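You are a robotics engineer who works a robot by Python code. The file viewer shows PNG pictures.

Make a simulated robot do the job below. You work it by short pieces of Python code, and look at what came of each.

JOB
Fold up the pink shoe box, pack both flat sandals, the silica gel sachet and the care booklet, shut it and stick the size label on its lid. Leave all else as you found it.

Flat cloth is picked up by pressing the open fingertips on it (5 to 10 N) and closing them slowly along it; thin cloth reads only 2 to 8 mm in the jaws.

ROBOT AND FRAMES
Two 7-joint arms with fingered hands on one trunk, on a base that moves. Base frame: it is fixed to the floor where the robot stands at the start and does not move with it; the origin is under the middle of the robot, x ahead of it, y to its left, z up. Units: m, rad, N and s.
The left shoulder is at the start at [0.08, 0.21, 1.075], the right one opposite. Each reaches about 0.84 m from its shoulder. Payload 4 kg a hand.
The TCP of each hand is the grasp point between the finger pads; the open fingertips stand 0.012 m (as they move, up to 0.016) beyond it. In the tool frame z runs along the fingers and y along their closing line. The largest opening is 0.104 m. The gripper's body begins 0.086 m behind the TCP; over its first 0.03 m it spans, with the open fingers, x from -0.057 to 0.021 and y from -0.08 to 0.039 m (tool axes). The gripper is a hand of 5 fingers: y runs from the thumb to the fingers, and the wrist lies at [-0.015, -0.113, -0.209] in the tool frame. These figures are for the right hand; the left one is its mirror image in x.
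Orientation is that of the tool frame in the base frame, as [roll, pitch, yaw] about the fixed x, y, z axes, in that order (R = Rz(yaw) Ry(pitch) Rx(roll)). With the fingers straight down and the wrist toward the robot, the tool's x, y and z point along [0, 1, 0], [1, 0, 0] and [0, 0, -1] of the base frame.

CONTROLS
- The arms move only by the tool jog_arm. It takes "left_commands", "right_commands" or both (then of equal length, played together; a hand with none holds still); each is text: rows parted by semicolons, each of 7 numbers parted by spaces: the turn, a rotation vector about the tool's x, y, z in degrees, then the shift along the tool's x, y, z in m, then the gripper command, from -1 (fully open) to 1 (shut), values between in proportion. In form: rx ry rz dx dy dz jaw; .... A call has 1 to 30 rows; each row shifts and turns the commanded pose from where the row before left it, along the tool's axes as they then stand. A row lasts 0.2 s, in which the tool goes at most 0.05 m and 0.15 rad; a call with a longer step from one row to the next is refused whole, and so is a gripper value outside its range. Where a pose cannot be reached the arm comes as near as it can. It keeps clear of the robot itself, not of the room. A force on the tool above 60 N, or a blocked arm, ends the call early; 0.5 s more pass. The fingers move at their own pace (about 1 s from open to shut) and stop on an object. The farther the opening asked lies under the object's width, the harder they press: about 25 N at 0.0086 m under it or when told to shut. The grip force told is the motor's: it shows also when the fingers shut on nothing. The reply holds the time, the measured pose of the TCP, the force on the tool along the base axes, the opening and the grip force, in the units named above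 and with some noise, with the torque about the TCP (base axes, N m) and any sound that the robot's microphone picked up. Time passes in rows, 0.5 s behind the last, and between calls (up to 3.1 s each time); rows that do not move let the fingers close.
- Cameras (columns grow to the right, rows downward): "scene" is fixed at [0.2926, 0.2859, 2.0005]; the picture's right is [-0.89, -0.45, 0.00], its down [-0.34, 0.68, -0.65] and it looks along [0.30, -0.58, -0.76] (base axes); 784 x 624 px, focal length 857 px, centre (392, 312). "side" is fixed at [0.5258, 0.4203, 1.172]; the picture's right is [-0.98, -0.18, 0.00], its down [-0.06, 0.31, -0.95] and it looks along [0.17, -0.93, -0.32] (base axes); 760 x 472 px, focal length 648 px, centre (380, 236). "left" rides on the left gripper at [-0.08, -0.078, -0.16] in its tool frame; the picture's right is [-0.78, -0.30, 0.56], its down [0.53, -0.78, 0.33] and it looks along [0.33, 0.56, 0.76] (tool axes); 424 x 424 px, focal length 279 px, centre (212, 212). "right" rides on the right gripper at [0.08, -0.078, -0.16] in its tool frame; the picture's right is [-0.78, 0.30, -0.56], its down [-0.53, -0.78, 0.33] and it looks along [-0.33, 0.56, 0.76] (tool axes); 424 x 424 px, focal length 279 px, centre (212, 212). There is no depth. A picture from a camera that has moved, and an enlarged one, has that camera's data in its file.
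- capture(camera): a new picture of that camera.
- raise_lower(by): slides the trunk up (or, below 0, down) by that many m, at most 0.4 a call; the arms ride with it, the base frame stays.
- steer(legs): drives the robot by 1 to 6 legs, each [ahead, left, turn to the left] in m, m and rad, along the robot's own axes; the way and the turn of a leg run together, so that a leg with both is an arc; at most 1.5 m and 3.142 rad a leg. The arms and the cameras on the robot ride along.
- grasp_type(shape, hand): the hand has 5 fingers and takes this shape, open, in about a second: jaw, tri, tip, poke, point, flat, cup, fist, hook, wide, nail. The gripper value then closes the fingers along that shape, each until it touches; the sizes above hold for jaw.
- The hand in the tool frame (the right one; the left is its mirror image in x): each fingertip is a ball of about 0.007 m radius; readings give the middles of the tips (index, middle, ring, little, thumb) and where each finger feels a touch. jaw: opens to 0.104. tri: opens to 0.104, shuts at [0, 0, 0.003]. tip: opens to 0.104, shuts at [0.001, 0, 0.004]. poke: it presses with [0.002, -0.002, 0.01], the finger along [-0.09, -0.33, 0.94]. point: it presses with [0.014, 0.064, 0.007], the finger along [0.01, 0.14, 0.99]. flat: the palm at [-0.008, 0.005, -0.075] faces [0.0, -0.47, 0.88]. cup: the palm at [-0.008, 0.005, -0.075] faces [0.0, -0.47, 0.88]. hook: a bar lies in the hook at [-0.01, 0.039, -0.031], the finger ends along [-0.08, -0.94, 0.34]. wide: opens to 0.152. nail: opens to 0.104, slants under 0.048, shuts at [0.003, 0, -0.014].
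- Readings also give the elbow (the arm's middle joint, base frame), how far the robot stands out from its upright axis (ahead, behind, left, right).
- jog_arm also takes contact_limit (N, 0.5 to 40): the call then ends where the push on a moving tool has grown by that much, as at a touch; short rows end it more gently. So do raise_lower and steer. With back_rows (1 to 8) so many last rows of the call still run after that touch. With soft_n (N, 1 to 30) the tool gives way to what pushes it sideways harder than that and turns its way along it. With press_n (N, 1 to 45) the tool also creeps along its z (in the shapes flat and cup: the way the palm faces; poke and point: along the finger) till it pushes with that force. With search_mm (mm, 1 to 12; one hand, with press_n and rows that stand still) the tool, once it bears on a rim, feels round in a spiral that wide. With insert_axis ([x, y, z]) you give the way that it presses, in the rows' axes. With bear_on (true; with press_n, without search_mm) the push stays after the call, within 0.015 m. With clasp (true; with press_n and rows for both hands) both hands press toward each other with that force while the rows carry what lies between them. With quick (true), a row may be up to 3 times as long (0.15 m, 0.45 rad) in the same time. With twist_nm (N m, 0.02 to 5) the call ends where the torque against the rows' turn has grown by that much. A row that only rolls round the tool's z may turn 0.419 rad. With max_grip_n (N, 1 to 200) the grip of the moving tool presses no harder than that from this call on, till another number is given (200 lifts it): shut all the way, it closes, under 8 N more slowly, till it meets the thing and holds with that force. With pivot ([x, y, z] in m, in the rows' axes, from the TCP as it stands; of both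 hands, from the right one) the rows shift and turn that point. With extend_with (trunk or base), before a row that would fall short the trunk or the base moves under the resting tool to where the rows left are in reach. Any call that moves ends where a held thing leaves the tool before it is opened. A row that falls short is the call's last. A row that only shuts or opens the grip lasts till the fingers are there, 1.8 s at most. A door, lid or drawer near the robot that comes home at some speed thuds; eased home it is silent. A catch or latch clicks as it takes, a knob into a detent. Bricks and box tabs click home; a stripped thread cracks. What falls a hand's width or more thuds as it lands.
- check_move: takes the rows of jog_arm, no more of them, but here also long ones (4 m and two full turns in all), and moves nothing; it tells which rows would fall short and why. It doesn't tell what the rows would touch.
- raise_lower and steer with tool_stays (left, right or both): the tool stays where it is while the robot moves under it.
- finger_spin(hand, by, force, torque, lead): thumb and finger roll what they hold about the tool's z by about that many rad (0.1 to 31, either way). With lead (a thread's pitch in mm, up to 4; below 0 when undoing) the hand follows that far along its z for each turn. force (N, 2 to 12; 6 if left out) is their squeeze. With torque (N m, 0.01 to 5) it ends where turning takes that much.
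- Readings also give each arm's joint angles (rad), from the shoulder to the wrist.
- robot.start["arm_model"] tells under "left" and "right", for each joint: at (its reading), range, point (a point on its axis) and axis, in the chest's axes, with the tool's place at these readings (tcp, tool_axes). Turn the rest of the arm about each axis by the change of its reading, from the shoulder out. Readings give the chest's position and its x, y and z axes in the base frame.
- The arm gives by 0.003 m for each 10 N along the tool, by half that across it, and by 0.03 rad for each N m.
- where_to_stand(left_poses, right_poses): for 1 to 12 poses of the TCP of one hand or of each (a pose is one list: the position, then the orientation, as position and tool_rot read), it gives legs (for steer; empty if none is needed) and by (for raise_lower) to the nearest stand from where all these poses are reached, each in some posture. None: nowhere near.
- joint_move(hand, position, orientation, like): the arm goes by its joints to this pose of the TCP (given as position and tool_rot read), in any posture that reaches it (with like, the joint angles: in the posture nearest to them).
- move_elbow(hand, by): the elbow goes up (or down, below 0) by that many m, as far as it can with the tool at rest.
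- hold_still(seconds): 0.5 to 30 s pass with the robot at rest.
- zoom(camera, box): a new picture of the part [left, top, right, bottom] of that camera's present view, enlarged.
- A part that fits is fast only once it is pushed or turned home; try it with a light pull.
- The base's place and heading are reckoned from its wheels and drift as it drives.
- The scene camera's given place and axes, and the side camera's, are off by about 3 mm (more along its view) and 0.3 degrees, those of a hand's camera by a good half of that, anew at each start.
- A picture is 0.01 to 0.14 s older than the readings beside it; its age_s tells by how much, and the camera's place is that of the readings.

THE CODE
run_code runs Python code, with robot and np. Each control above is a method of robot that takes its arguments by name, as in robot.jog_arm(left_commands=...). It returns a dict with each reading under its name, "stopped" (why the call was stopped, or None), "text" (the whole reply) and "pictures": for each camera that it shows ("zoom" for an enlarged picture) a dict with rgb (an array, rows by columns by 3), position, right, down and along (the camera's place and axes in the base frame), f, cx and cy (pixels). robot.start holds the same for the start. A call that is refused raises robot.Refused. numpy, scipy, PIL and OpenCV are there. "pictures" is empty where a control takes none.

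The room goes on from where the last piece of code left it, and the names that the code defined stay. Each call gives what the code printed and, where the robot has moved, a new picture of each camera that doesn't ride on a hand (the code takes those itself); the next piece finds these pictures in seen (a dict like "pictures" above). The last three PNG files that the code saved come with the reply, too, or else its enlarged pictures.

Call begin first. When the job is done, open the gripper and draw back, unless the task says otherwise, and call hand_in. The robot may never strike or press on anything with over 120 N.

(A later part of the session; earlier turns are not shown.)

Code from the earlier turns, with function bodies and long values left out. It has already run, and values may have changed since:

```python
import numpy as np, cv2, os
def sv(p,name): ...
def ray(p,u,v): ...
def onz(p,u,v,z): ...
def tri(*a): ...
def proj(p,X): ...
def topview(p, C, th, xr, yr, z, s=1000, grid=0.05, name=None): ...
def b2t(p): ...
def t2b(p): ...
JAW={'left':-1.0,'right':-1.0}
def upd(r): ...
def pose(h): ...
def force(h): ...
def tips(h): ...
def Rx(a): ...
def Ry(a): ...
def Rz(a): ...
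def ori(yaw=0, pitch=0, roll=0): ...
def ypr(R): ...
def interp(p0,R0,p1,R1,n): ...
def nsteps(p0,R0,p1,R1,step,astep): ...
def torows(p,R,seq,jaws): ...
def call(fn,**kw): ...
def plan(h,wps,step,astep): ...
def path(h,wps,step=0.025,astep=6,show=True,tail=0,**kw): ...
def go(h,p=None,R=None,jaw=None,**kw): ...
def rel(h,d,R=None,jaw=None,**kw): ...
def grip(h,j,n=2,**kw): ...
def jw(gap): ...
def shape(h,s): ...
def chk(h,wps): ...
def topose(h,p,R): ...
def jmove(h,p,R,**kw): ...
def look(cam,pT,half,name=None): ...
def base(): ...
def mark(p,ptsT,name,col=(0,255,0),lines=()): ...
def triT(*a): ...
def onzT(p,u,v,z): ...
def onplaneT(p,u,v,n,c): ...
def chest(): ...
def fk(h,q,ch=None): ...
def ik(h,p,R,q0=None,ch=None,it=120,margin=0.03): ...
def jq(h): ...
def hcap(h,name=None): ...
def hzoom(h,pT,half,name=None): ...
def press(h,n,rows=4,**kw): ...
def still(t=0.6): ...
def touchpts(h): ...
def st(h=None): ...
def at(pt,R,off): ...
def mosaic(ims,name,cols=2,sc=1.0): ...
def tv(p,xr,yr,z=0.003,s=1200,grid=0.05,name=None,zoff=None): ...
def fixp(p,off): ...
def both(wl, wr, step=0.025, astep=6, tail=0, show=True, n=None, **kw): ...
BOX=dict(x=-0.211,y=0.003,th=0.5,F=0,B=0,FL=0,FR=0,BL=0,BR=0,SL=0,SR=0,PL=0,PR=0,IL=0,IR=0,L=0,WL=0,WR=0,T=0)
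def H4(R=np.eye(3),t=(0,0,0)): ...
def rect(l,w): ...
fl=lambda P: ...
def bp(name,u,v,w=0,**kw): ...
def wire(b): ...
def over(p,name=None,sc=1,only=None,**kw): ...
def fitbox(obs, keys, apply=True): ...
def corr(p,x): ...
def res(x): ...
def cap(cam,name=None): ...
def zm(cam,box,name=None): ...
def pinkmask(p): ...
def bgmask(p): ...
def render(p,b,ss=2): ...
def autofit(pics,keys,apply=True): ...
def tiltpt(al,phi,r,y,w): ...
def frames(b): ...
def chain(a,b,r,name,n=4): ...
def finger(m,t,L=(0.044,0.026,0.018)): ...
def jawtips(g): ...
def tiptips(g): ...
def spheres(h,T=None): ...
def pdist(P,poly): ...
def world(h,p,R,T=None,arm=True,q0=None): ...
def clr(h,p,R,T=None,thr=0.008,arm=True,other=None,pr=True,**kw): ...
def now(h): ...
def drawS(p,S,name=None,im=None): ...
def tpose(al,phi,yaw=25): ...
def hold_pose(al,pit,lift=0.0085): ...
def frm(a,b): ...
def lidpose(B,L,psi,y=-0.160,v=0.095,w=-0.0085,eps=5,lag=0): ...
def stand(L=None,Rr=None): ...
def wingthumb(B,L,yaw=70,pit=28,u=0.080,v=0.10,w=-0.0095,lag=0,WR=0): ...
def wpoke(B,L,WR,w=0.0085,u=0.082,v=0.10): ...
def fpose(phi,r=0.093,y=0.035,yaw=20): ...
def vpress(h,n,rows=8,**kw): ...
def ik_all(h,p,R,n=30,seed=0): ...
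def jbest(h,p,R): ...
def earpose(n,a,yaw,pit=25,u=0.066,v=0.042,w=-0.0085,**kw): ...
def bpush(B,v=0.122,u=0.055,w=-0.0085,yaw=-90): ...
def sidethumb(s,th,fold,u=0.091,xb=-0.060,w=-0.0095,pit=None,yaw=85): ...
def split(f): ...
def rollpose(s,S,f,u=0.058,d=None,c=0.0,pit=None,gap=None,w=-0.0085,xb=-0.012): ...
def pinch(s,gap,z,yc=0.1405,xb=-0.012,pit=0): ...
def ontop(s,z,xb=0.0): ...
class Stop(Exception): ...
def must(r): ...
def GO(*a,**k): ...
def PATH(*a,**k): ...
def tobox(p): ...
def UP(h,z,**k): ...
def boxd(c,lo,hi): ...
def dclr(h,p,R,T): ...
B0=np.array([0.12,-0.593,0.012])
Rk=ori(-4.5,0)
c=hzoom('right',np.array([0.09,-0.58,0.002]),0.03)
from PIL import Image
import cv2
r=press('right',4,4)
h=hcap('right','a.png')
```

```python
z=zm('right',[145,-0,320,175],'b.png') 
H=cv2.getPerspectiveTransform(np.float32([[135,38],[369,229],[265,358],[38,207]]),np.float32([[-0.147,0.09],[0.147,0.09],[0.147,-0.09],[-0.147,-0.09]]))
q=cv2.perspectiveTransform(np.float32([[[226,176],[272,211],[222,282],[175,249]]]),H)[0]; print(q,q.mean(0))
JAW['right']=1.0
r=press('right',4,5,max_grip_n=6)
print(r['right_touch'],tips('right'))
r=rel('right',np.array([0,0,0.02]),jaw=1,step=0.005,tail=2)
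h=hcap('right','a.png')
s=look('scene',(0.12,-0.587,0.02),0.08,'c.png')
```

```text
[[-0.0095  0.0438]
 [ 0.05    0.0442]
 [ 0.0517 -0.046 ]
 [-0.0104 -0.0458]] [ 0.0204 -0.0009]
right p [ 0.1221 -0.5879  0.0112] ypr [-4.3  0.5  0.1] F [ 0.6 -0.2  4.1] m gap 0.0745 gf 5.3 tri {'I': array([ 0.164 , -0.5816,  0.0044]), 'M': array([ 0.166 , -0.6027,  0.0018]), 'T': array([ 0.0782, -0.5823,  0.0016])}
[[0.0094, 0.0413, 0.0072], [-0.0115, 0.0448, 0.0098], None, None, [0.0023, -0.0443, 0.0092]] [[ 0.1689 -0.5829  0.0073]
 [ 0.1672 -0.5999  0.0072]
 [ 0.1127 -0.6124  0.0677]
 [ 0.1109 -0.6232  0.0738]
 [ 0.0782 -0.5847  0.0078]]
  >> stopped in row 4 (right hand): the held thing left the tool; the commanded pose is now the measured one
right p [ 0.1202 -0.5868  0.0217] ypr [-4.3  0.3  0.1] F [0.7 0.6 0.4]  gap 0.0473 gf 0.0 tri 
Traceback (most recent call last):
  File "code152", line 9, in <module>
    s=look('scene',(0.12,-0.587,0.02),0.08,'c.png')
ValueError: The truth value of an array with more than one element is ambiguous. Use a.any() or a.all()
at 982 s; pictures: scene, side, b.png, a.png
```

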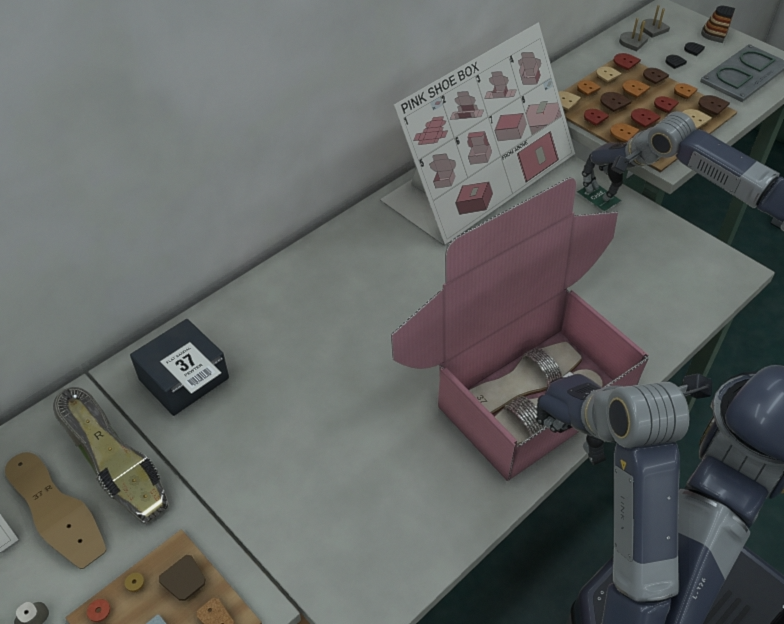

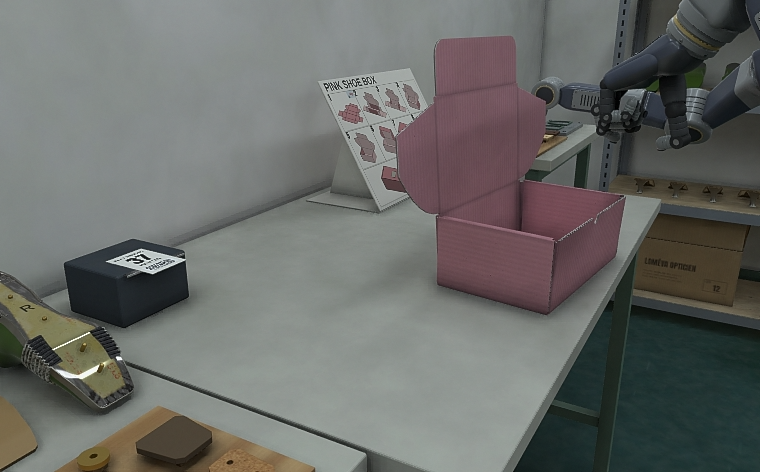

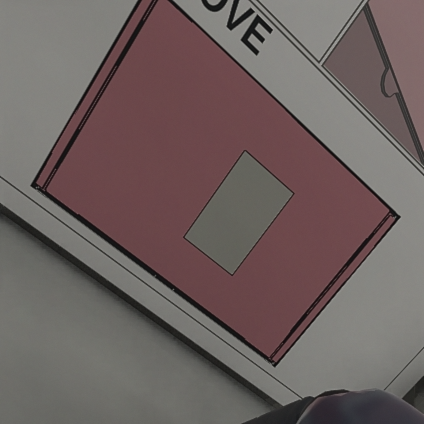

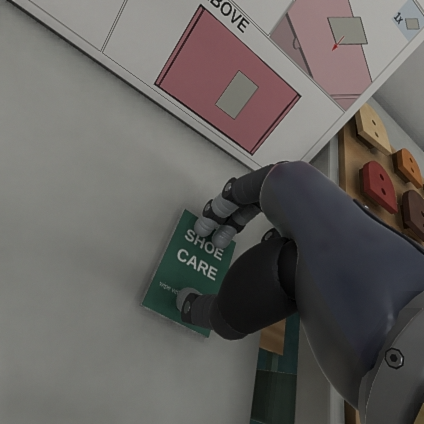

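```python
import types,dis
def gl(f):
    s=set()
    def rec(co):
        for i in dis.get_instructions(co):
            if i.opname in('LOAD_GLOBAL','LOAD_NAME'): s.add(i.argval)
        for c in co.co_consts:
            if isinstance(c,types.CodeType): rec(c)
    rec(f.__code__); return s
use={}
for k,v in list(globals().items()):
    if isinstance(v,types.FunctionType) and v.__module__==gl.__module__:
        for n in gl(v):
            if n in globals() and not callable(globals()[n]) and not isinstance(globals()[n],types.ModuleType): use.setdefault(n,[]).append(k)
for n,v in use.items(): print(n,v,str(globals()[n])[:70].replace('\n',' '))
dis.dis(look)
```

```text
XS ['zm', 'cap'] [ 0.0012  0.0017 -0.0042  0.0006  0.0027  0.0019]
robot ['zm', 'call', 'chk', 'cap', '_cap0', '_zm0', 'stand'] <__main__.Robot object at 0x7f2199bb4980>
RT ['b2t', 't2b', 'pose', 'force', 'st', 'topose', 'onplaneT', 'chest', 'hcap', 'hzoom', 'fixp', 'render'] [[ 0.943   0.3329  0.    ]  [-0.3329  0.943  -0.    ]  [-0.      0.   
OT ['b2t', 't2b', 'render'] [ 0.6119 -0.5349  0.786 ]
LAST ['upd', 'pose', 'force', 'tips', 'st', 'call', 'base', 'chest', 'ik', 'jq', 'touchpts', 'spheres'] {'stopped': 'stopped in row 4 (right hand): the held thing left the to
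OFF ['pose', 'topose', 'fk', 'hcap', 'hzoom'] {'left': array([ 0.005, -0.014, -0.006]), 'right': array([ 0.005 , -0.
RD ['ori', 'ypr'] [[ 0.  1.  0.]  [ 1.  0.  0.]  [ 0.  0. -1.]]
KNOWN ['call'] ('clock', 'left_', 'right_', 'trunk travel', 'robot x', 'stands out', 
JAW ['plan', 'path', 'grip', 'shape', 'press', 'both', 'f'] {'left': 0.09615384615384615, 'right': 1.0}
S0 ['look'] [0.139 0.279 0.004]
D0 ['look'] {'position': array([0.5258, 0.4203, 1.172 ]), 'right': array([-0.984 ,
TH0 ['base', 'tv'] -0.3394115277105647
ZTAB ['onzT', 'tv'] 0.786
AM ['fk', 'ik', 'ik_all'] {'left': {'at': [-1.17077, 1.24233, 0.45797, 1.70815, -1.08088, -2.012
C0 ['tv'] [ 0.6119 -0.5349  0.789 ]
BOX ['bp', 'over', 'fitbox', 'autofit', 'tiltpt', 'clr', 'hold_pose', 'lidpose', 'wingthumb', 'earpose', 'bpush', 'sidethumb', 'rollpose', 'pinch', 'ontop', 'tobox'] {'x': -0.1338, 'y': -0.0938, 'th': -7.375, 'F': 88, 'B': 85.0, 'FL': 8
POLY ['wire', 'clr'] {'base': [(-0.0885, -0.1435), (0.0885, -0.1435), (0.0885, 0.1435), (-0
TB ['fpose', 'tpose', 'wingthumb', 'sidethumb', 'ontop'] {'right': array([ 0.001 , -0.0312, -0.014 ]), 'left': array([-0.001 , 
pts ['res'] [(array([ 0.5743, -0.37  ,  0.789 ]), {'position': array([0.5258, 0.42
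TIPS ['tiptips', 'spheres'] {'point': [[0.0135, 0.064, -0.001], [-0.0103, -0.0086, -0.0522], [-0.0
MCP ['spheres'] [[ 0.008  0.022 -0.076]  [-0.01   0.022 -0.078]  [-0.027  0.021 -0.077
PT ['hold_pose', 'wpoke', 'earpose', 'bpush'] {'left': array([-0.0135,  0.064 , -0.001 ]), 'right': array([ 0.0135, 
MT ['lidpose'] {'right': array([-0.011,  0.059,  0.004]), 'left': array([0.011, 0.059
 90           RESUME                   0

 91           LOAD_GLOBAL              0 (S0)
              LOAD_GLOBAL              2 (D0)
              LOAD_CONST               1 (('scene', 'side'))
              BUILD_CONST_KEY_MAP      2
              LOAD_ATTR                5 (get + NULL|self)
              LOAD_FAST                0 (cam)
              CALL                     1
              COPY                     1
              TO_BOOL
              POP_JUMP_IF_TRUE        11 (to L1)
              POP_TOP
              LOAD_GLOBAL              7 (cap + NULL)
              LOAD_FAST                0 (cam)
              CALL                     1
      L1:     STORE_FAST               4 (P)

 92           LOAD_GLOBAL              9 (t2b + NULL)
              LOAD_FAST                1 (pT)
              CALL                     1
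              STORE_FAST               5 (X)
              LOAD_GLOBAL             11 (proj + NULL)
              LOAD_FAST_LOAD_FAST     69 (P, X)
              CALL                     2
              UNPACK_SEQUENCE          2
              STORE_FAST_STORE_FAST  103 (u, v)
              LOAD_FAST_LOAD_FAST     84 (X, P)
              LOAD_CONST               2 ('position')
              BINARY_SUBSCR
              BINARY_OP               10 (-)
              LOAD_FAST                4 (P)
              LOAD_CONST               3 ('along')
              BINARY_SUBSCR
              BINARY_OP                4 (@)
              STORE_FAST_LOAD_FAST   130 (z, half)
              LOAD_FAST                4 (P)
              LOAD_CONST               4 ('f')
              BINARY_SUBSCR
              BINARY_OP                5 (*)
              LOAD_FAST                8 (z)
              BINARY_OP               11 (/)
              STORE_FAST               9 (hh)

 93           LOAD_FAST                4 (P)
              LOAD_CONST               5 ('rgb')
              BINARY_SUBSCR
              LOAD_ATTR               12 (shape)
              LOAD_CONST               0 (None)
              LOAD_CONST               6 (2)
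              BINARY_SLICE
              UNPACK_SEQUENCE          2
              STORE_FAST_STORE_FAST  171 (H, W)
              LOAD_FAST_LOAD_FAST    155 (hh, W)
              BINARY_OP                5 (*)
              LOAD_FAST               10 (H)
              BINARY_OP               11 (/)
              STORE_FAST              12 (hw)

 94           LOAD_GLOBAL             15 (min + NULL)
              LOAD_FAST_LOAD_FAST    203 (hw, W)
              LOAD_CONST               6 (2)
              BINARY_OP               11 (/)
              CALL                     2
              STORE_FAST              12 (hw)
              LOAD_GLOBAL             15 (min + NULL)
              LOAD_FAST_LOAD_FAST    154 (hh, H)
              LOAD_CONST               6 (2)
              BINARY_OP               11 (/)
              CALL                     2
              STORE_FAST               9 (hh)

 95           LOAD_GLOBAL             16 (np)
              LOAD_ATTR               19 (clip + NULL|self)
              LOAD_FAST_LOAD_FAST    108 (u, hw)
              LOAD_FAST_LOAD_FAST    188 (W, hw)
              BINARY_OP               10 (-)
              CALL                     3
              STORE_FAST               6 (u)
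              LOAD_GLOBAL             16 (np)
              LOAD_ATTR               19 (clip + NULL|self)
              LOAD_FAST_LOAD_FAST    121 (v, hh)
              LOAD_FAST_LOAD_FAST    169 (H, hh)
              BINARY_OP               10 (-)
              CALL                     3
              STORE_FAST               7 (v)

 96           LOAD_GLOBAL             21 (zm + NULL)
              LOAD_FAST_LOAD_FAST      6 (cam, u)
              LOAD_FAST               12 (hw)
              BINARY_OP               10 (-)
              LOAD_FAST_LOAD_FAST    121 (v, hh)
              BINARY_OP               10 (-)
              LOAD_FAST_LOAD_FAST    108 (u, hw)
              BINARY_OP                0 (+)
              LOAD_FAST_LOAD_FAST    121 (v, hh)
              BINARY_OP                0 (+)
              BUILD_LIST               4
              LOAD_FAST                3 (name)
              CALL                     3
              RETURN_VALUE
at 982 s; pictures: none, as the robot has not moved
```

```python
S0=cap('scene')
UP('right',0.05,jaw=jw(0.06))
shape('right','nail')
for g in (0.062,0.057,0.053,0.049):
    r=grip('right',jw(g),3); print(g,r['right_fingertips'][0],r['right_fingertips'][4])
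h=hcap('right','a.png')
s=look('scene',(0.12,-0.587,0.02),0.08,'c.png')
```

```text
right p [ 0.1208 -0.5868  0.0508] ypr [-4.3  0.5  0.1] F [ 0.3 -0.8  0.1]  gap 0.0495 gf 0.1 tri 
right p [ 0.1206 -0.5869  0.0509] ypr [-4.2  0.3  0.1] F [-0.   0.   0.2] m gap 0.0618 gf 0.1 nail 
0.062 [0.0001, 0.0384, -0.0028] [0.0002, -0.0388, -0.0059]
right p [ 0.1206 -0.5869  0.0509] ypr [-4.2  0.3  0.1] F [-0.2  0.4 -0.1] m gap 0.0568 gf 0.1 nail 
0.057 [0.0001, 0.0351, -0.0078] [0.0, -0.0371, -0.0082]
right p [ 0.1206 -0.5869  0.0509] ypr [-4.2  0.3  0.1] F [-0.4 -0.2  0.1] m gap 0.0543 gf 0.0 nail 
0.053 [0.0013, 0.0282, -0.009] [-0.0001, -0.0295, -0.0097]
right p [ 0.1206 -0.5869  0.0509] ypr [-4.2  0.3  0.1] F [ 0. -0. -0.] m gap 0.0443 gf 0.1 nail 
0.049 [0.0011, 0.027, -0.0117] [0.0002, -0.0275, -0.0119]
at 989 s; pictures: scene, side, a.png, c.png
```

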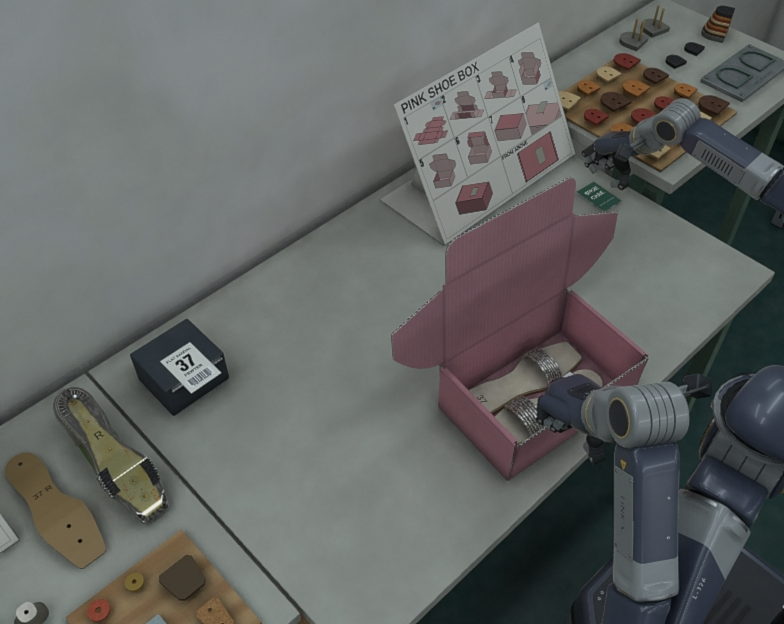

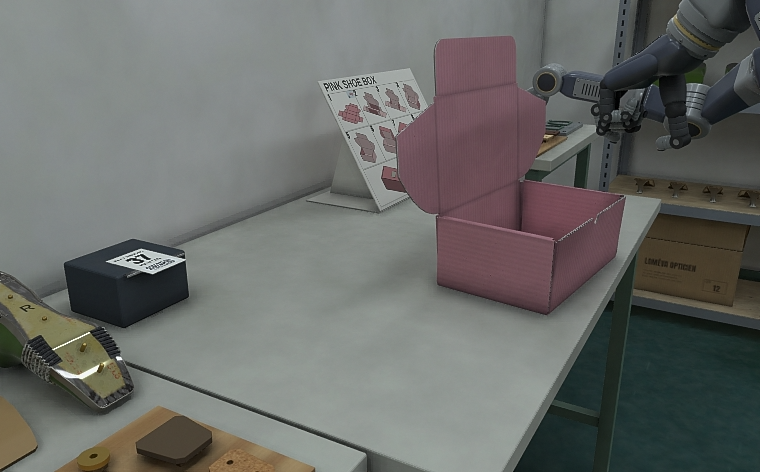

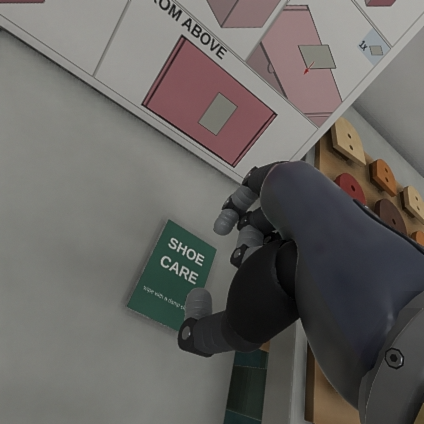

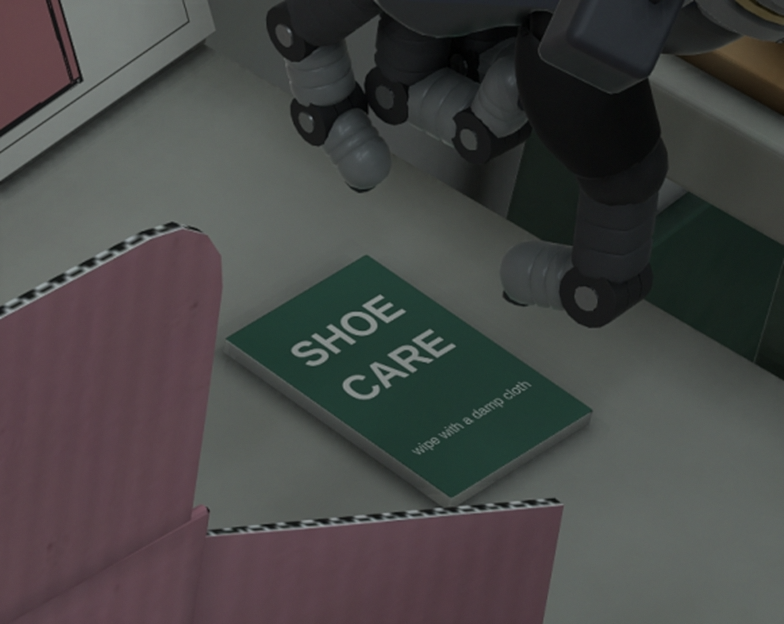

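```python
shape('right','tri')
GO('right',np.array([0.121,-0.587,0.025]),Rk,jw(0.095),step=0.01)
r=go('right',np.array([0.121,-0.587,0.005]),Rk,jw(0.095),step=0.004,contact_limit=2)
JAW['right']=jw(0.079)
r=press('right',2.5,4)
p,R=pose('right')
r=go('right',np.array([-0.08,-0.56,p[2]]),Rk,jw(0.079),step=0.012,press_n=2.5)
h=hcap('right','a.png')
```

```text
right p [ 0.1204 -0.5866  0.025 ] ypr [-4.8  0.3  0.1] F [-0.1  0.3 -0.1]  gap 0.0957 gf 0.1 tri 
  >> stopped in row 6 (right hand): the force on the tool changed by as much as was asked; the commanded pose now lies on the row's line, as far along as the tool got
right p [ 0.1218 -0.5875  0.0118] ypr [-4.3  0.3 -0. ] F [ 0.3  0.  -1. ]  gap 0.0947 gf 0.1 tri 
right p [ 0.1216 -0.5879  0.0122] ypr [-4.2  0.1 -0.2] F [ 0.5 -0.2  2.5] m gap 0.0782 gf 0.9 tri {'I': array([ 0.1614, -0.5819,  0.0059]), 'M': array([ 0.166 , -0.6018,  0.002 ]), 'T': array([ 0.0821, -0.5846,  0.0046])}
  >> stopped in row 5 (right hand): the held thing left the tool; the commanded pose is now the measured one
right p [ 0.0882 -0.5818  0.0117] ypr [-4.4  0.1 -0.2] F [ 0.9  0.2 -0.2]  gap 0.0755 gf 0.1 tri {'M': array([ 0.1345, -0.5974, -0.0003])}
at 996 s; pictures: scene, side, a.png
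```

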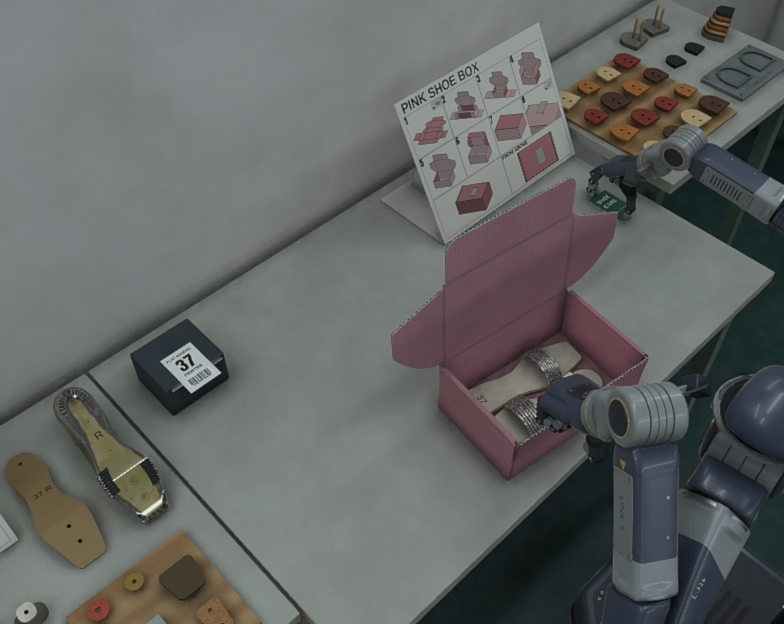

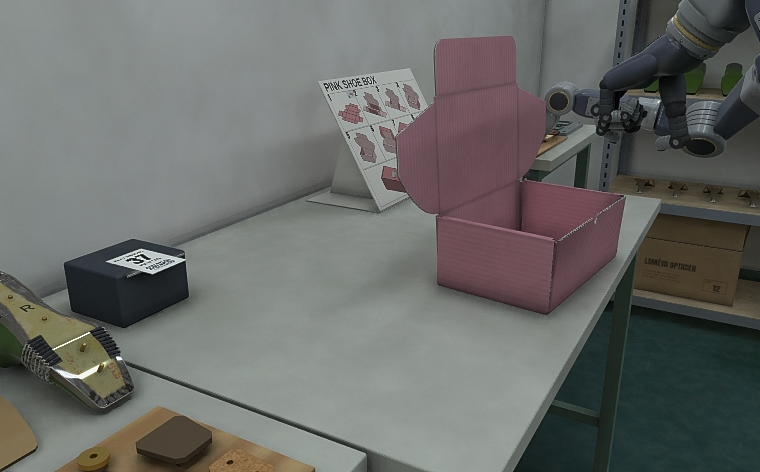

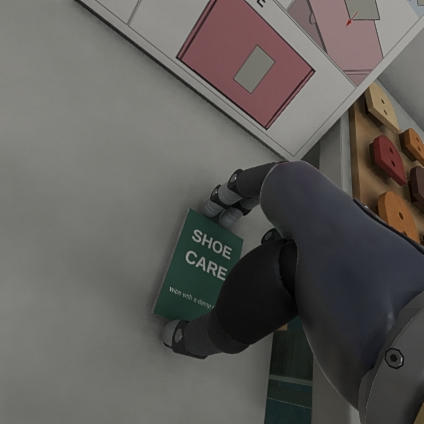

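```python
grip('right',jw(0.084),2)
p,R=pose('right')
r=go('right',np.array([-0.08,-0.56,p[2]]),Rk,jw(0.084),step=0.012,press_n=2)
h=hcap('right','a.png')
if not r['stopped']:
    grip('right',jw(0.095),2)
    UP('right',0.06)
    h=hcap('right','a.png')
    t2=tv(h,(-0.15,-0.01),(-0.63,-0.49),z=0.005,s=4000,grid=0.01,name='b.png')
```

```text
right p [ 0.088  -0.5822  0.0118] ypr [-4.4  0.1 -0.2] F [-0.2 -0.2  0.2] m gap 0.0846 gf 0.1 tri 
right p [-0.0814 -0.5605  0.0119] ypr [-4.3  0.5  0. ] F [0.9 0.  1.1]  gap 0.0841 gf 0.0 tri {'M': array([-0.0323, -0.5767, -0.0004])}
right p [-0.0815 -0.5604  0.0117] ypr [-4.3  0.1  0.1] F [-0.3  0.1  1.5] m gap 0.095 gf 0.0 tri {'M': array([-0.0234, -0.576 ,  0.0002])}
right p [-0.0809 -0.5603  0.0594] ypr [-4.3  0.   0.1] F [-0.2 -0.2 -0.6]  gap 0.0945 gf 0.1 tri
at 1003 s; pictures: scene, side, a.png, b.png
```

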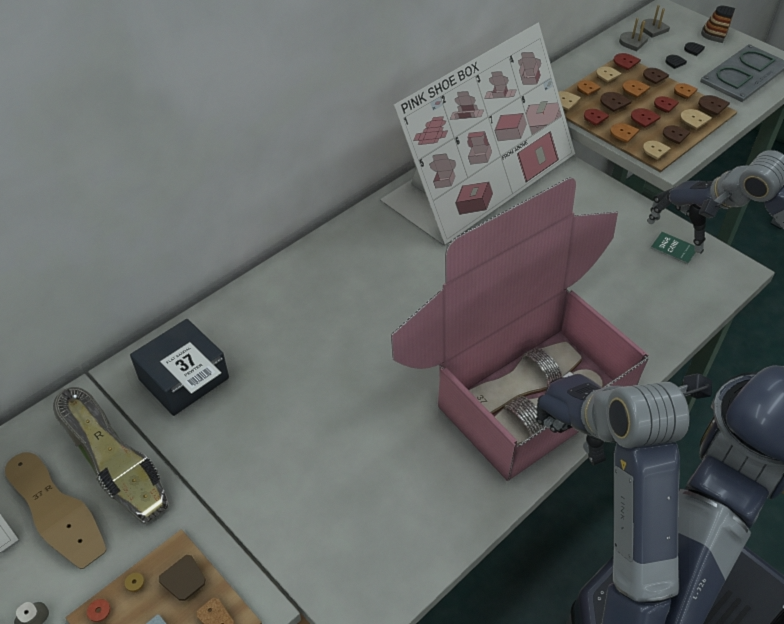

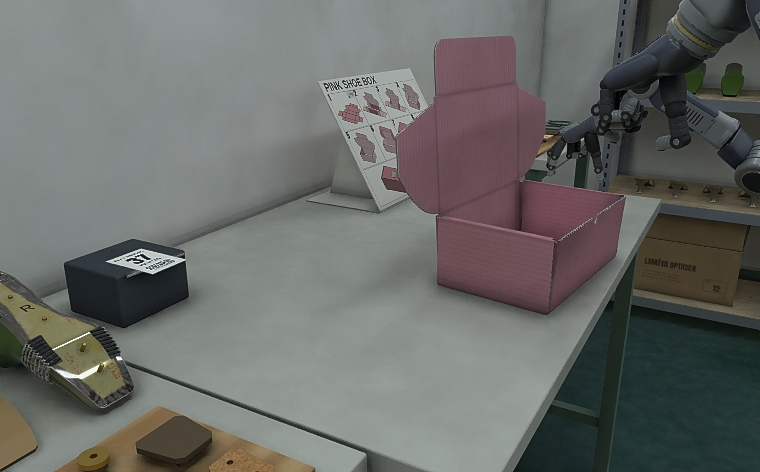

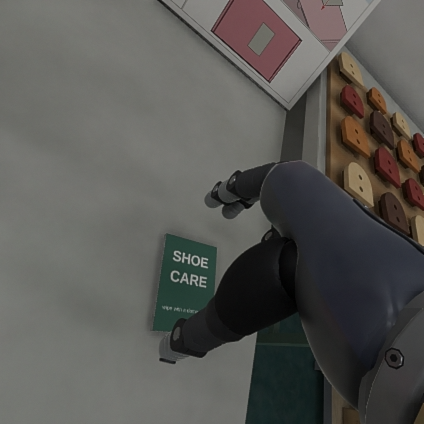

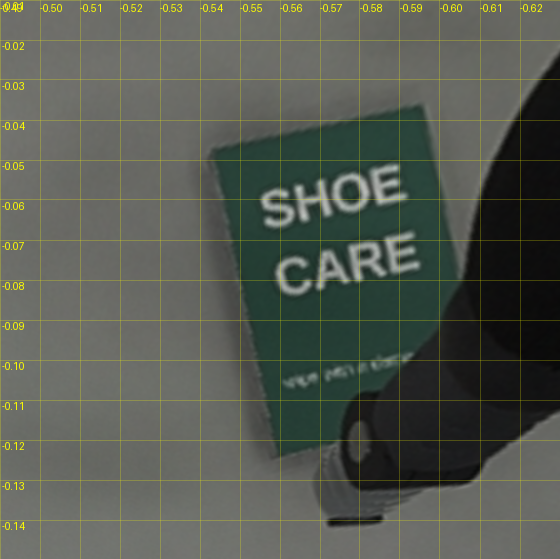

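```python
Rk=ori(101.8,0)
print(chk('right',[(np.array([-0.08,-0.577,0.06]),Rk,0),(np.array([-0.08,-0.577,0.0]),Rk,0)])['text'][:100])
shape('right','nail')
GO('right',np.array([-0.08,-0.577,0.05]),Rk,jw(0.062))
GO('right',np.array([-0.08,-0.577,0.02]),Rk,jw(0.062),step=0.008,tail=2)
T_=tips('right'); print(T_[0],T_[4],(T_[0]+T_[4])/2)
h=hcap('right','a.png')
t2=tv(h,(-0.15,-0.01),(-0.65,-0.51),z=0.005,s=4000,grid=0.01,name='b.png')
```

```text
every row is in reach
right fingertips at the last pose, as now bent (base frame): [[0.343, -1.013, 0.775], [0.361, -1.015, 0.775], [0.368, -1.078, 0.835], [0.379, -1.081, 0.841], [0.337, -1.124, 0.776]]
every row is in reach
right fingertips at the last pose, as now bent (base frame): [[0.343, -1.013, 
right p [-0.0794 -0.5785  0.0502] ypr [101.6   0.1  -0.1] F [ 0.5 -0.1 -0.3]  gap 0.0627 gf 0.0 nail 
right p [-0.0796 -0.5751  0.0195] ypr [102.1   0.1   0.1] F [-0.   0.1 -0. ] m gap 0.0621 gf 0.1 nail 
[-0.0876 -0.5373  0.0218] [-0.0717 -0.6131  0.0232] [-0.0796 -0.5752  0.0225]
at 1010 s; pictures: scene, side, a.png, b.png
```

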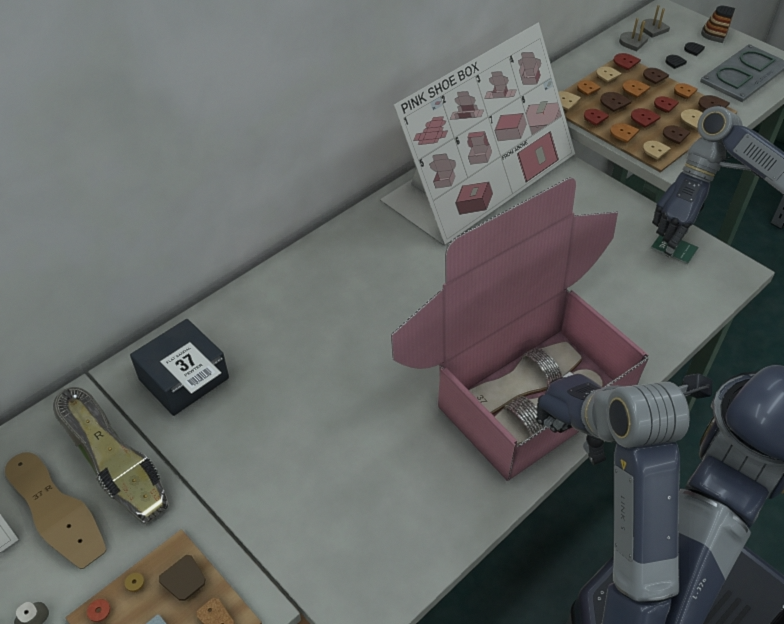

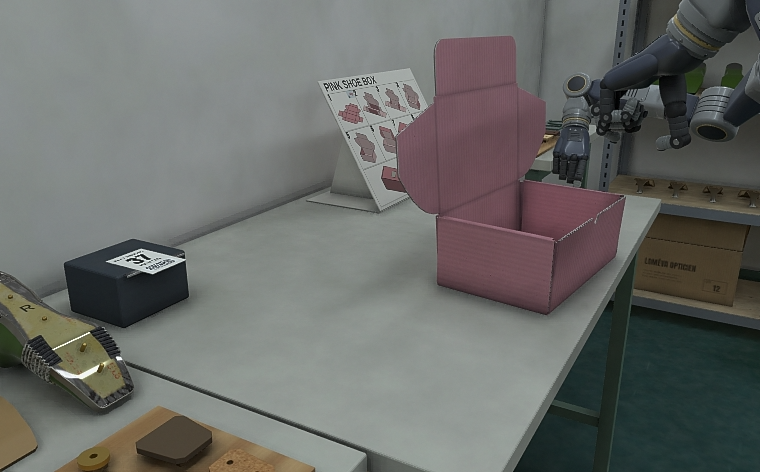

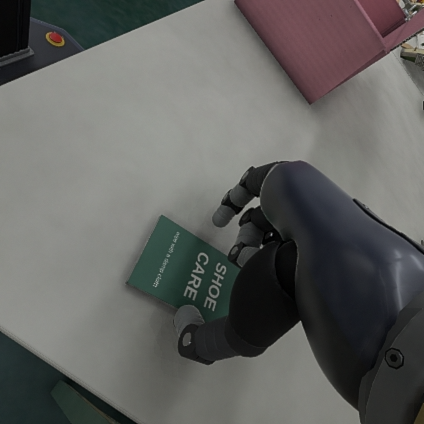

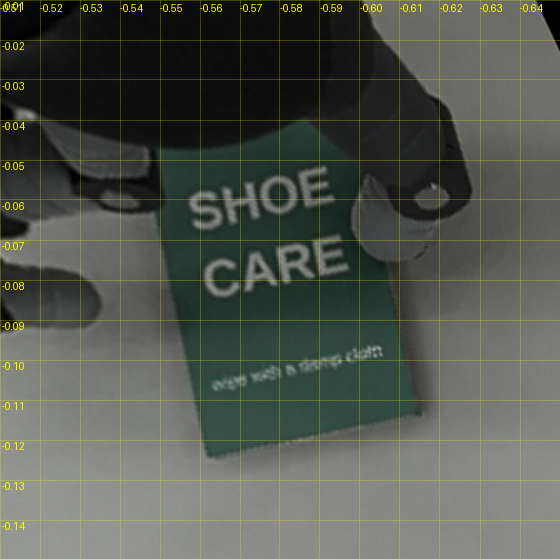

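```python
GO('right',np.array([-0.0803,-0.5805,0.014]),Rk,jw(0.063),step=0.004,tail=1)
r=go('right',np.array([-0.0803,-0.5805,-0.004]),Rk,jw(0.063),step=0.003,contact_limit=2)
for g in (0.059,0.0555):
    JAW['right']=jw(g); r=press('right',3,6); print(tips('right')[[0,4]])
h=hcap('right','b.png')
JAW['right']=1.0
r=press('right',3,6,max_grip_n=5); print(tips('right')[[0,4]])
h=hcap('right','a.png')
```

```text
right p [-0.0816 -0.5818  0.0158] ypr [101.6   0.1   0.1] F [ 0.6 -0.1  0.1]  gap 0.0627 gf 0.0 nail 
  >> stopped in row 5 (right hand): the force on the tool changed by as much as was asked; the commanded pose now lies on the row's line, as far along as the tool got
right p [-0.0809 -0.5801  0.0063] ypr [101.6   0.    0.1] F [ 0.5  0.3 -0.3]  gap 0.0627 gf 0.0 nail 
right p [-0.0803 -0.5795  0.0043] ypr [101.6   0.1   0.1] F [-0.1 -0.4  1.3] m gap 0.0581 gf 0.0 nail 
[[-0.0862 -0.5462  0.0117]
 [-0.0737 -0.6127  0.0119]]
right p [-0.0804 -0.5807  0.0009] ypr [101.6  -0.3  -0.2] F [-0.   0.2  1.6] m gap 0.0546 gf 1.0 nail {'I': array([-0.0883, -0.5514,  0.0018])}
[[-0.0872 -0.5487  0.0089]
 [-0.0741 -0.6134  0.0119]]
right p [-0.0795 -0.58   -0.0004] ypr [101.6  -0.2  -0.3] F [-0.3 -0.3  2.8] m gap 0.0532 gf 4.2 nail {'I': array([-0.0857, -0.5542,  0.0049]), 'T': array([-0.0718, -0.6077,  0.0035])}
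[[-0.0859 -0.5492  0.0091]
 [-0.0735 -0.6107  0.0109]]
at 1018 s; pictures: scene, side, b.png, a.png
```

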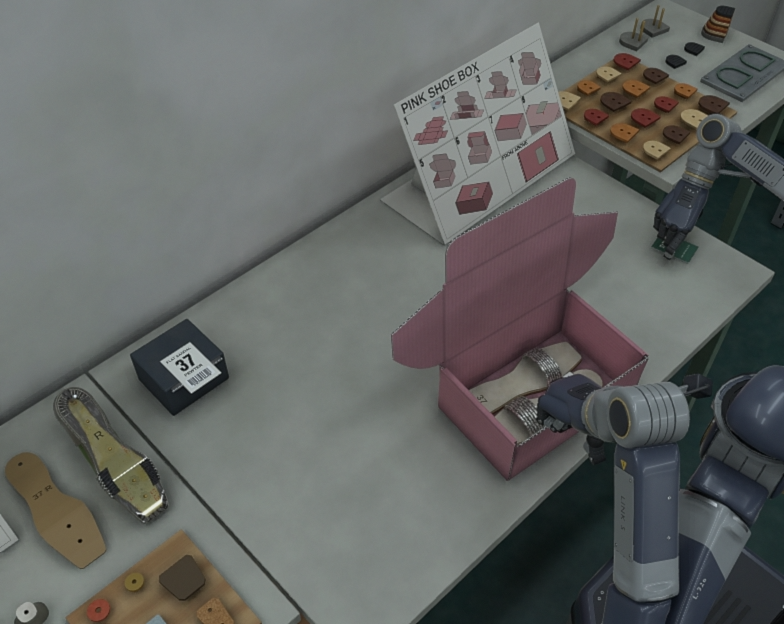

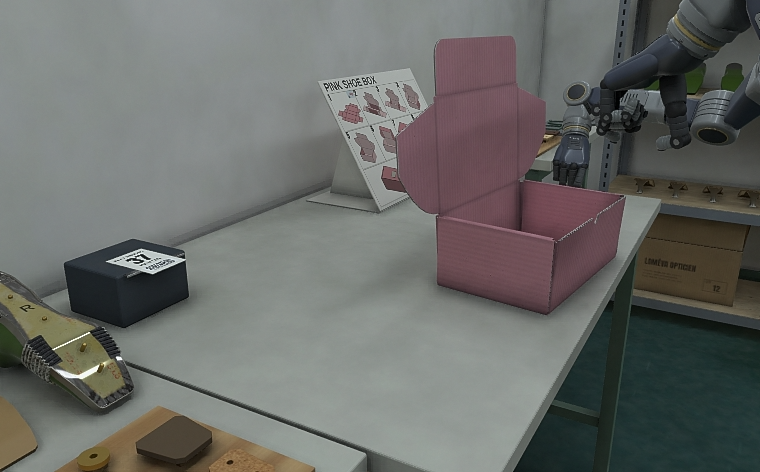

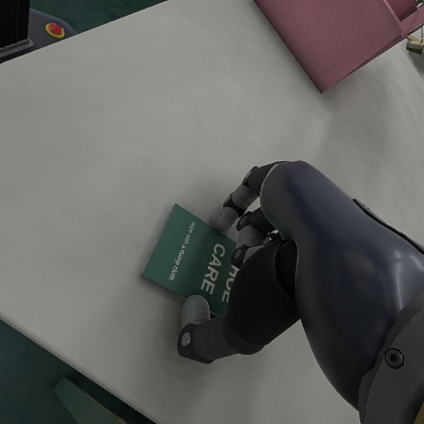

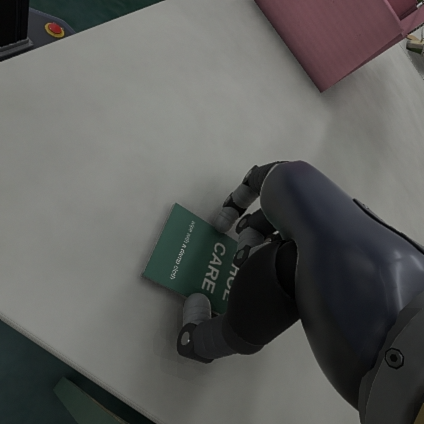

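```python
r=press('right',4,4); print(tips('right')[[0,4]])
r=rel('right',np.array([0,0,0.016]),jaw=1,step=0.004,tail=3)
h=hcap('right','a.png')
s=look('scene',(-0.08,-0.58,0.02),0.08,'c.png')
```

```text
right p [-0.0795 -0.58   -0.0004] ypr [101.6  -0.3  -0.3] F [-0.4 -1.   3.6] m gap 0.0532 gf 4.9 nail {'I': array([-0.0841, -0.5526,  0.0049]), 'T': array([-0.0721, -0.6068,  0.0035])}
[[-0.0859 -0.5492  0.009 ]
 [-0.0735 -0.6106  0.011 ]]
right p [-0.0806 -0.5824  0.0147] ypr [101.6  -0.2  -0.2] F [ 0.2 -0.2 -0.5] m gap 0.0532 gf 5.4 nail {'I': array([-0.0824, -0.5542,  0.0172]), 'T': array([-0.073 , -0.6076,  0.0191])}
at 1020 s; pictures: scene, side, a.png, c.png
```

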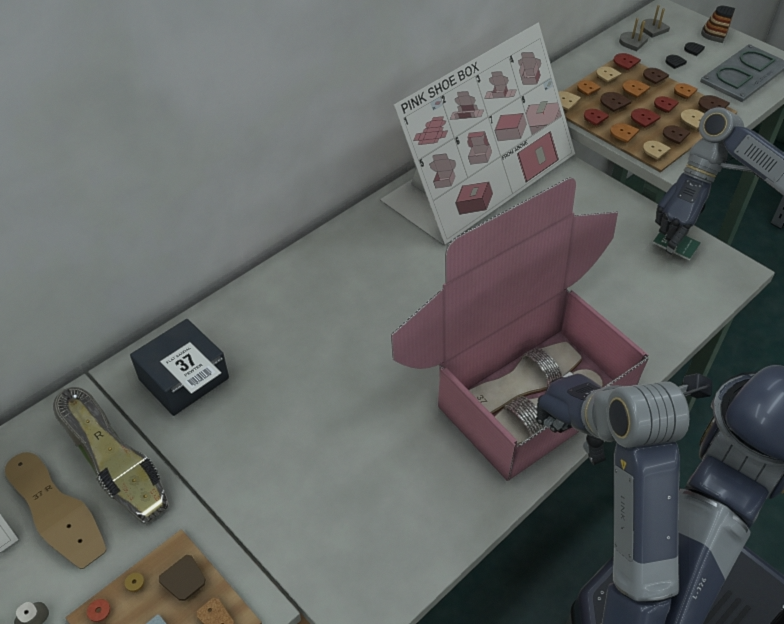

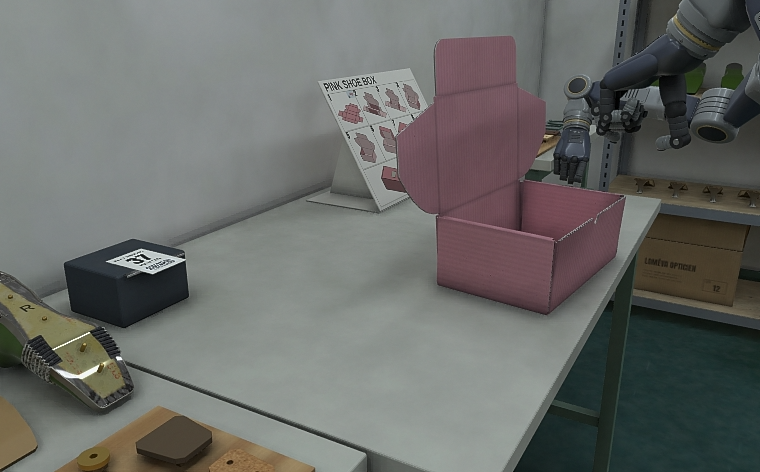

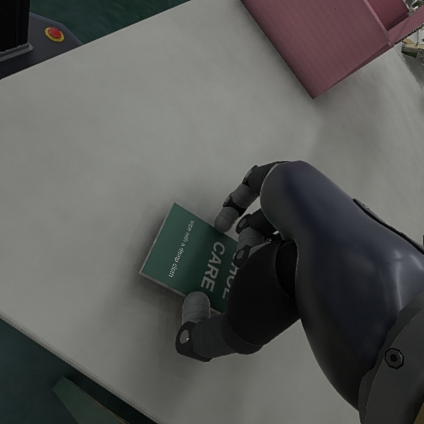

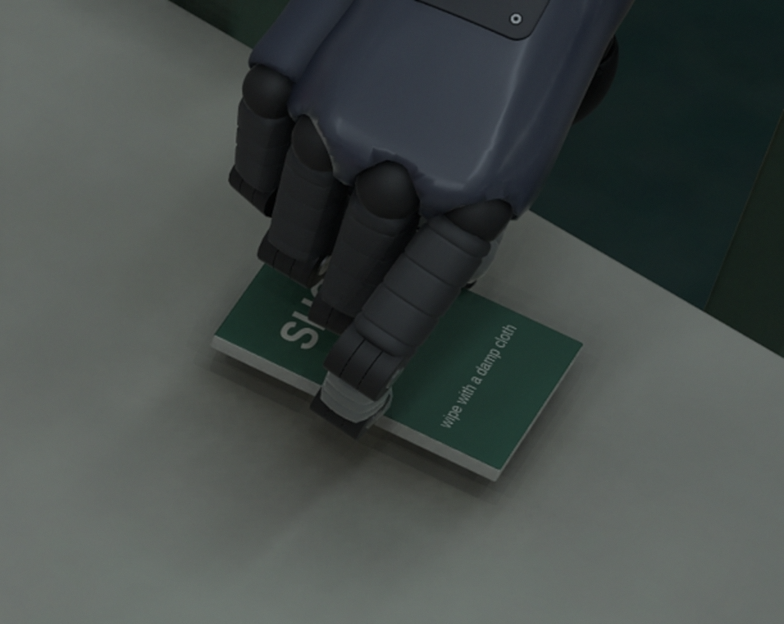

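```python
Rp=Rz(BOX['th'])@ori(82,0)
pp=bp('base',0.010,0.0,0.01)
wps=[(np.array([-0.10,-0.56,0.025]),ori(95,0),1),(np.array([-0.17,-0.37,0.03]),Rp,1),(np.array([-0.17,-0.35,0.145]),Rp,1),(np.array([-0.15,-0.12,0.145]),Rp,1),(pp+[0,0,0.11],Rp,1)]
for p,R,j in wps: clr('right',p,R,tiptips(0.055),thr=0.03)
print(chk('right',wps+[(pp,Rp,1)])['text'][:30])
PATH('right',wps,step=0.015,astep=4,tail=2)
h=hcap('right','a.png')
```

```text
r [-0.1   -0.56   0.025] [95. -0.  0.] T3/table:14 I3/table:14 I2/table:29
r [-0.17 -0.37  0.03] [74.6 -0.   0. ] T3/table:19 I3/table:19
r [-0.17  -0.35   0.145] [74.6 -0.   0. ] 
r [-0.15  -0.12   0.145] [74.6 -0.   0. ] 
r [-0.124 -0.095  0.122] [74.6 -0.   0. ] 
every row is in reach
right fingertips at the last pose, as now bent (base frame): [[0.48, -0.571, 0.801], [0.469, -0.603, 0.848], [0.48, -0.615, 0.854], [0.489, -0.622, 0.86], [0.444, -0.621, 0.803]]
every row is in reach
right fi
right p [-0.1266 -0.0937  0.1211] ypr [74.7 -0.1 -0.1] F [ 0.6  0.1 -0.2] m gap 0.0532 gf 4.7 nail {'I': array([-0.1148, -0.0686,  0.1237]), 'T': array([-0.13  , -0.1205,  0.124 ])}
at 1030 s; pictures: scene, side, a.png
```

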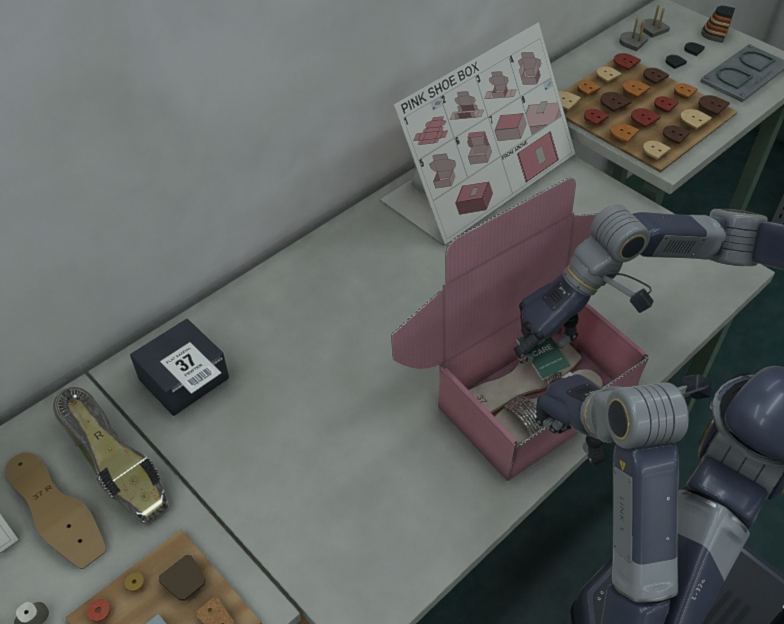

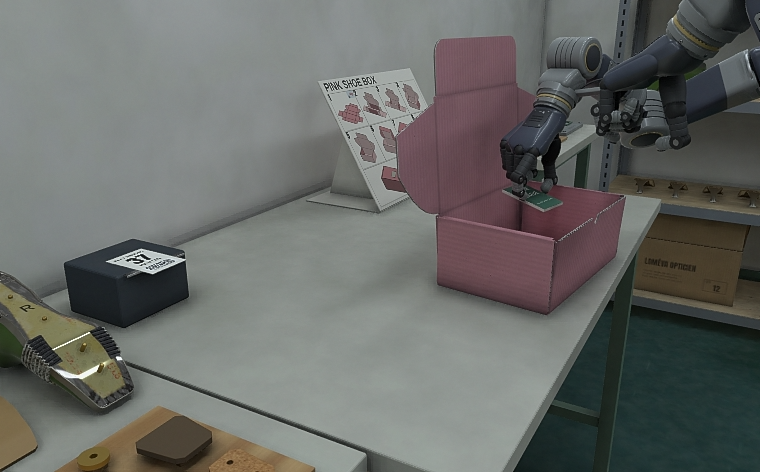

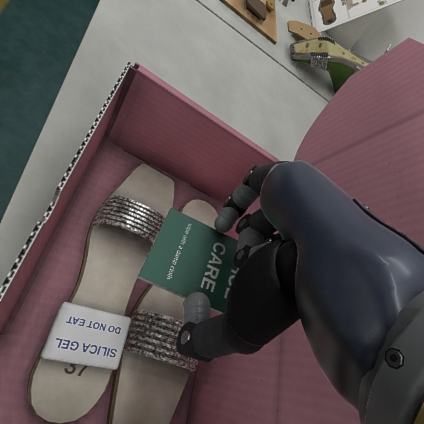

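```python
r=go('right',pp+[0,0,0.045],Rp,1,step=0.012,contact_limit=3)
if not r['stopped']: r=go('right',pp+[0,0,0.006],Rp,1,step=0.004,contact_limit=1.8)
h=hcap('right','b.png')
grip('right',jw(0.064),3)
UP('right',0.16,step=0.012)
h=hcap('right','a.png')
```

```text
right p [-0.1233 -0.0945  0.0574] ypr [74.7 -0.1  0.1] F [-0.1  0.1 -0.2]  gap 0.0529 gf 4.7 nail {'I': array([-0.1109, -0.0685,  0.0606]), 'T': array([-0.1271, -0.1222,  0.0609])}
  >> stopped in row 8 (right hand): the force on the tool changed by as much as was asked; the commanded pose now lies on the row's line, as far along as the tool got
right p [-0.1217 -0.0938  0.0324] ypr [74.7 -0.1 -0.1] F [ 0.3 -0.1  0.1]  gap 0.052 gf 5.1 nail {'I': array([-0.111 , -0.0677,  0.0364]), 'T': array([-0.1266, -0.1203,  0.0365])}
right p [-0.1219 -0.0936  0.0328] ypr [74.7 -0.1 -0.1] F [-0.4  0.2  0.5] m gap 0.0635 gf 0.0 nail {'T': array([-0.1285, -0.1331,  0.0256])}
right p [-0.1218 -0.0951  0.1606] ypr [74.7 -0.1  0.1] F [-0.3  0.3  0.2]  gap 0.0639 gf 0.0 nail
at 1040 s; pictures: scene, side, b.png, a.png
```

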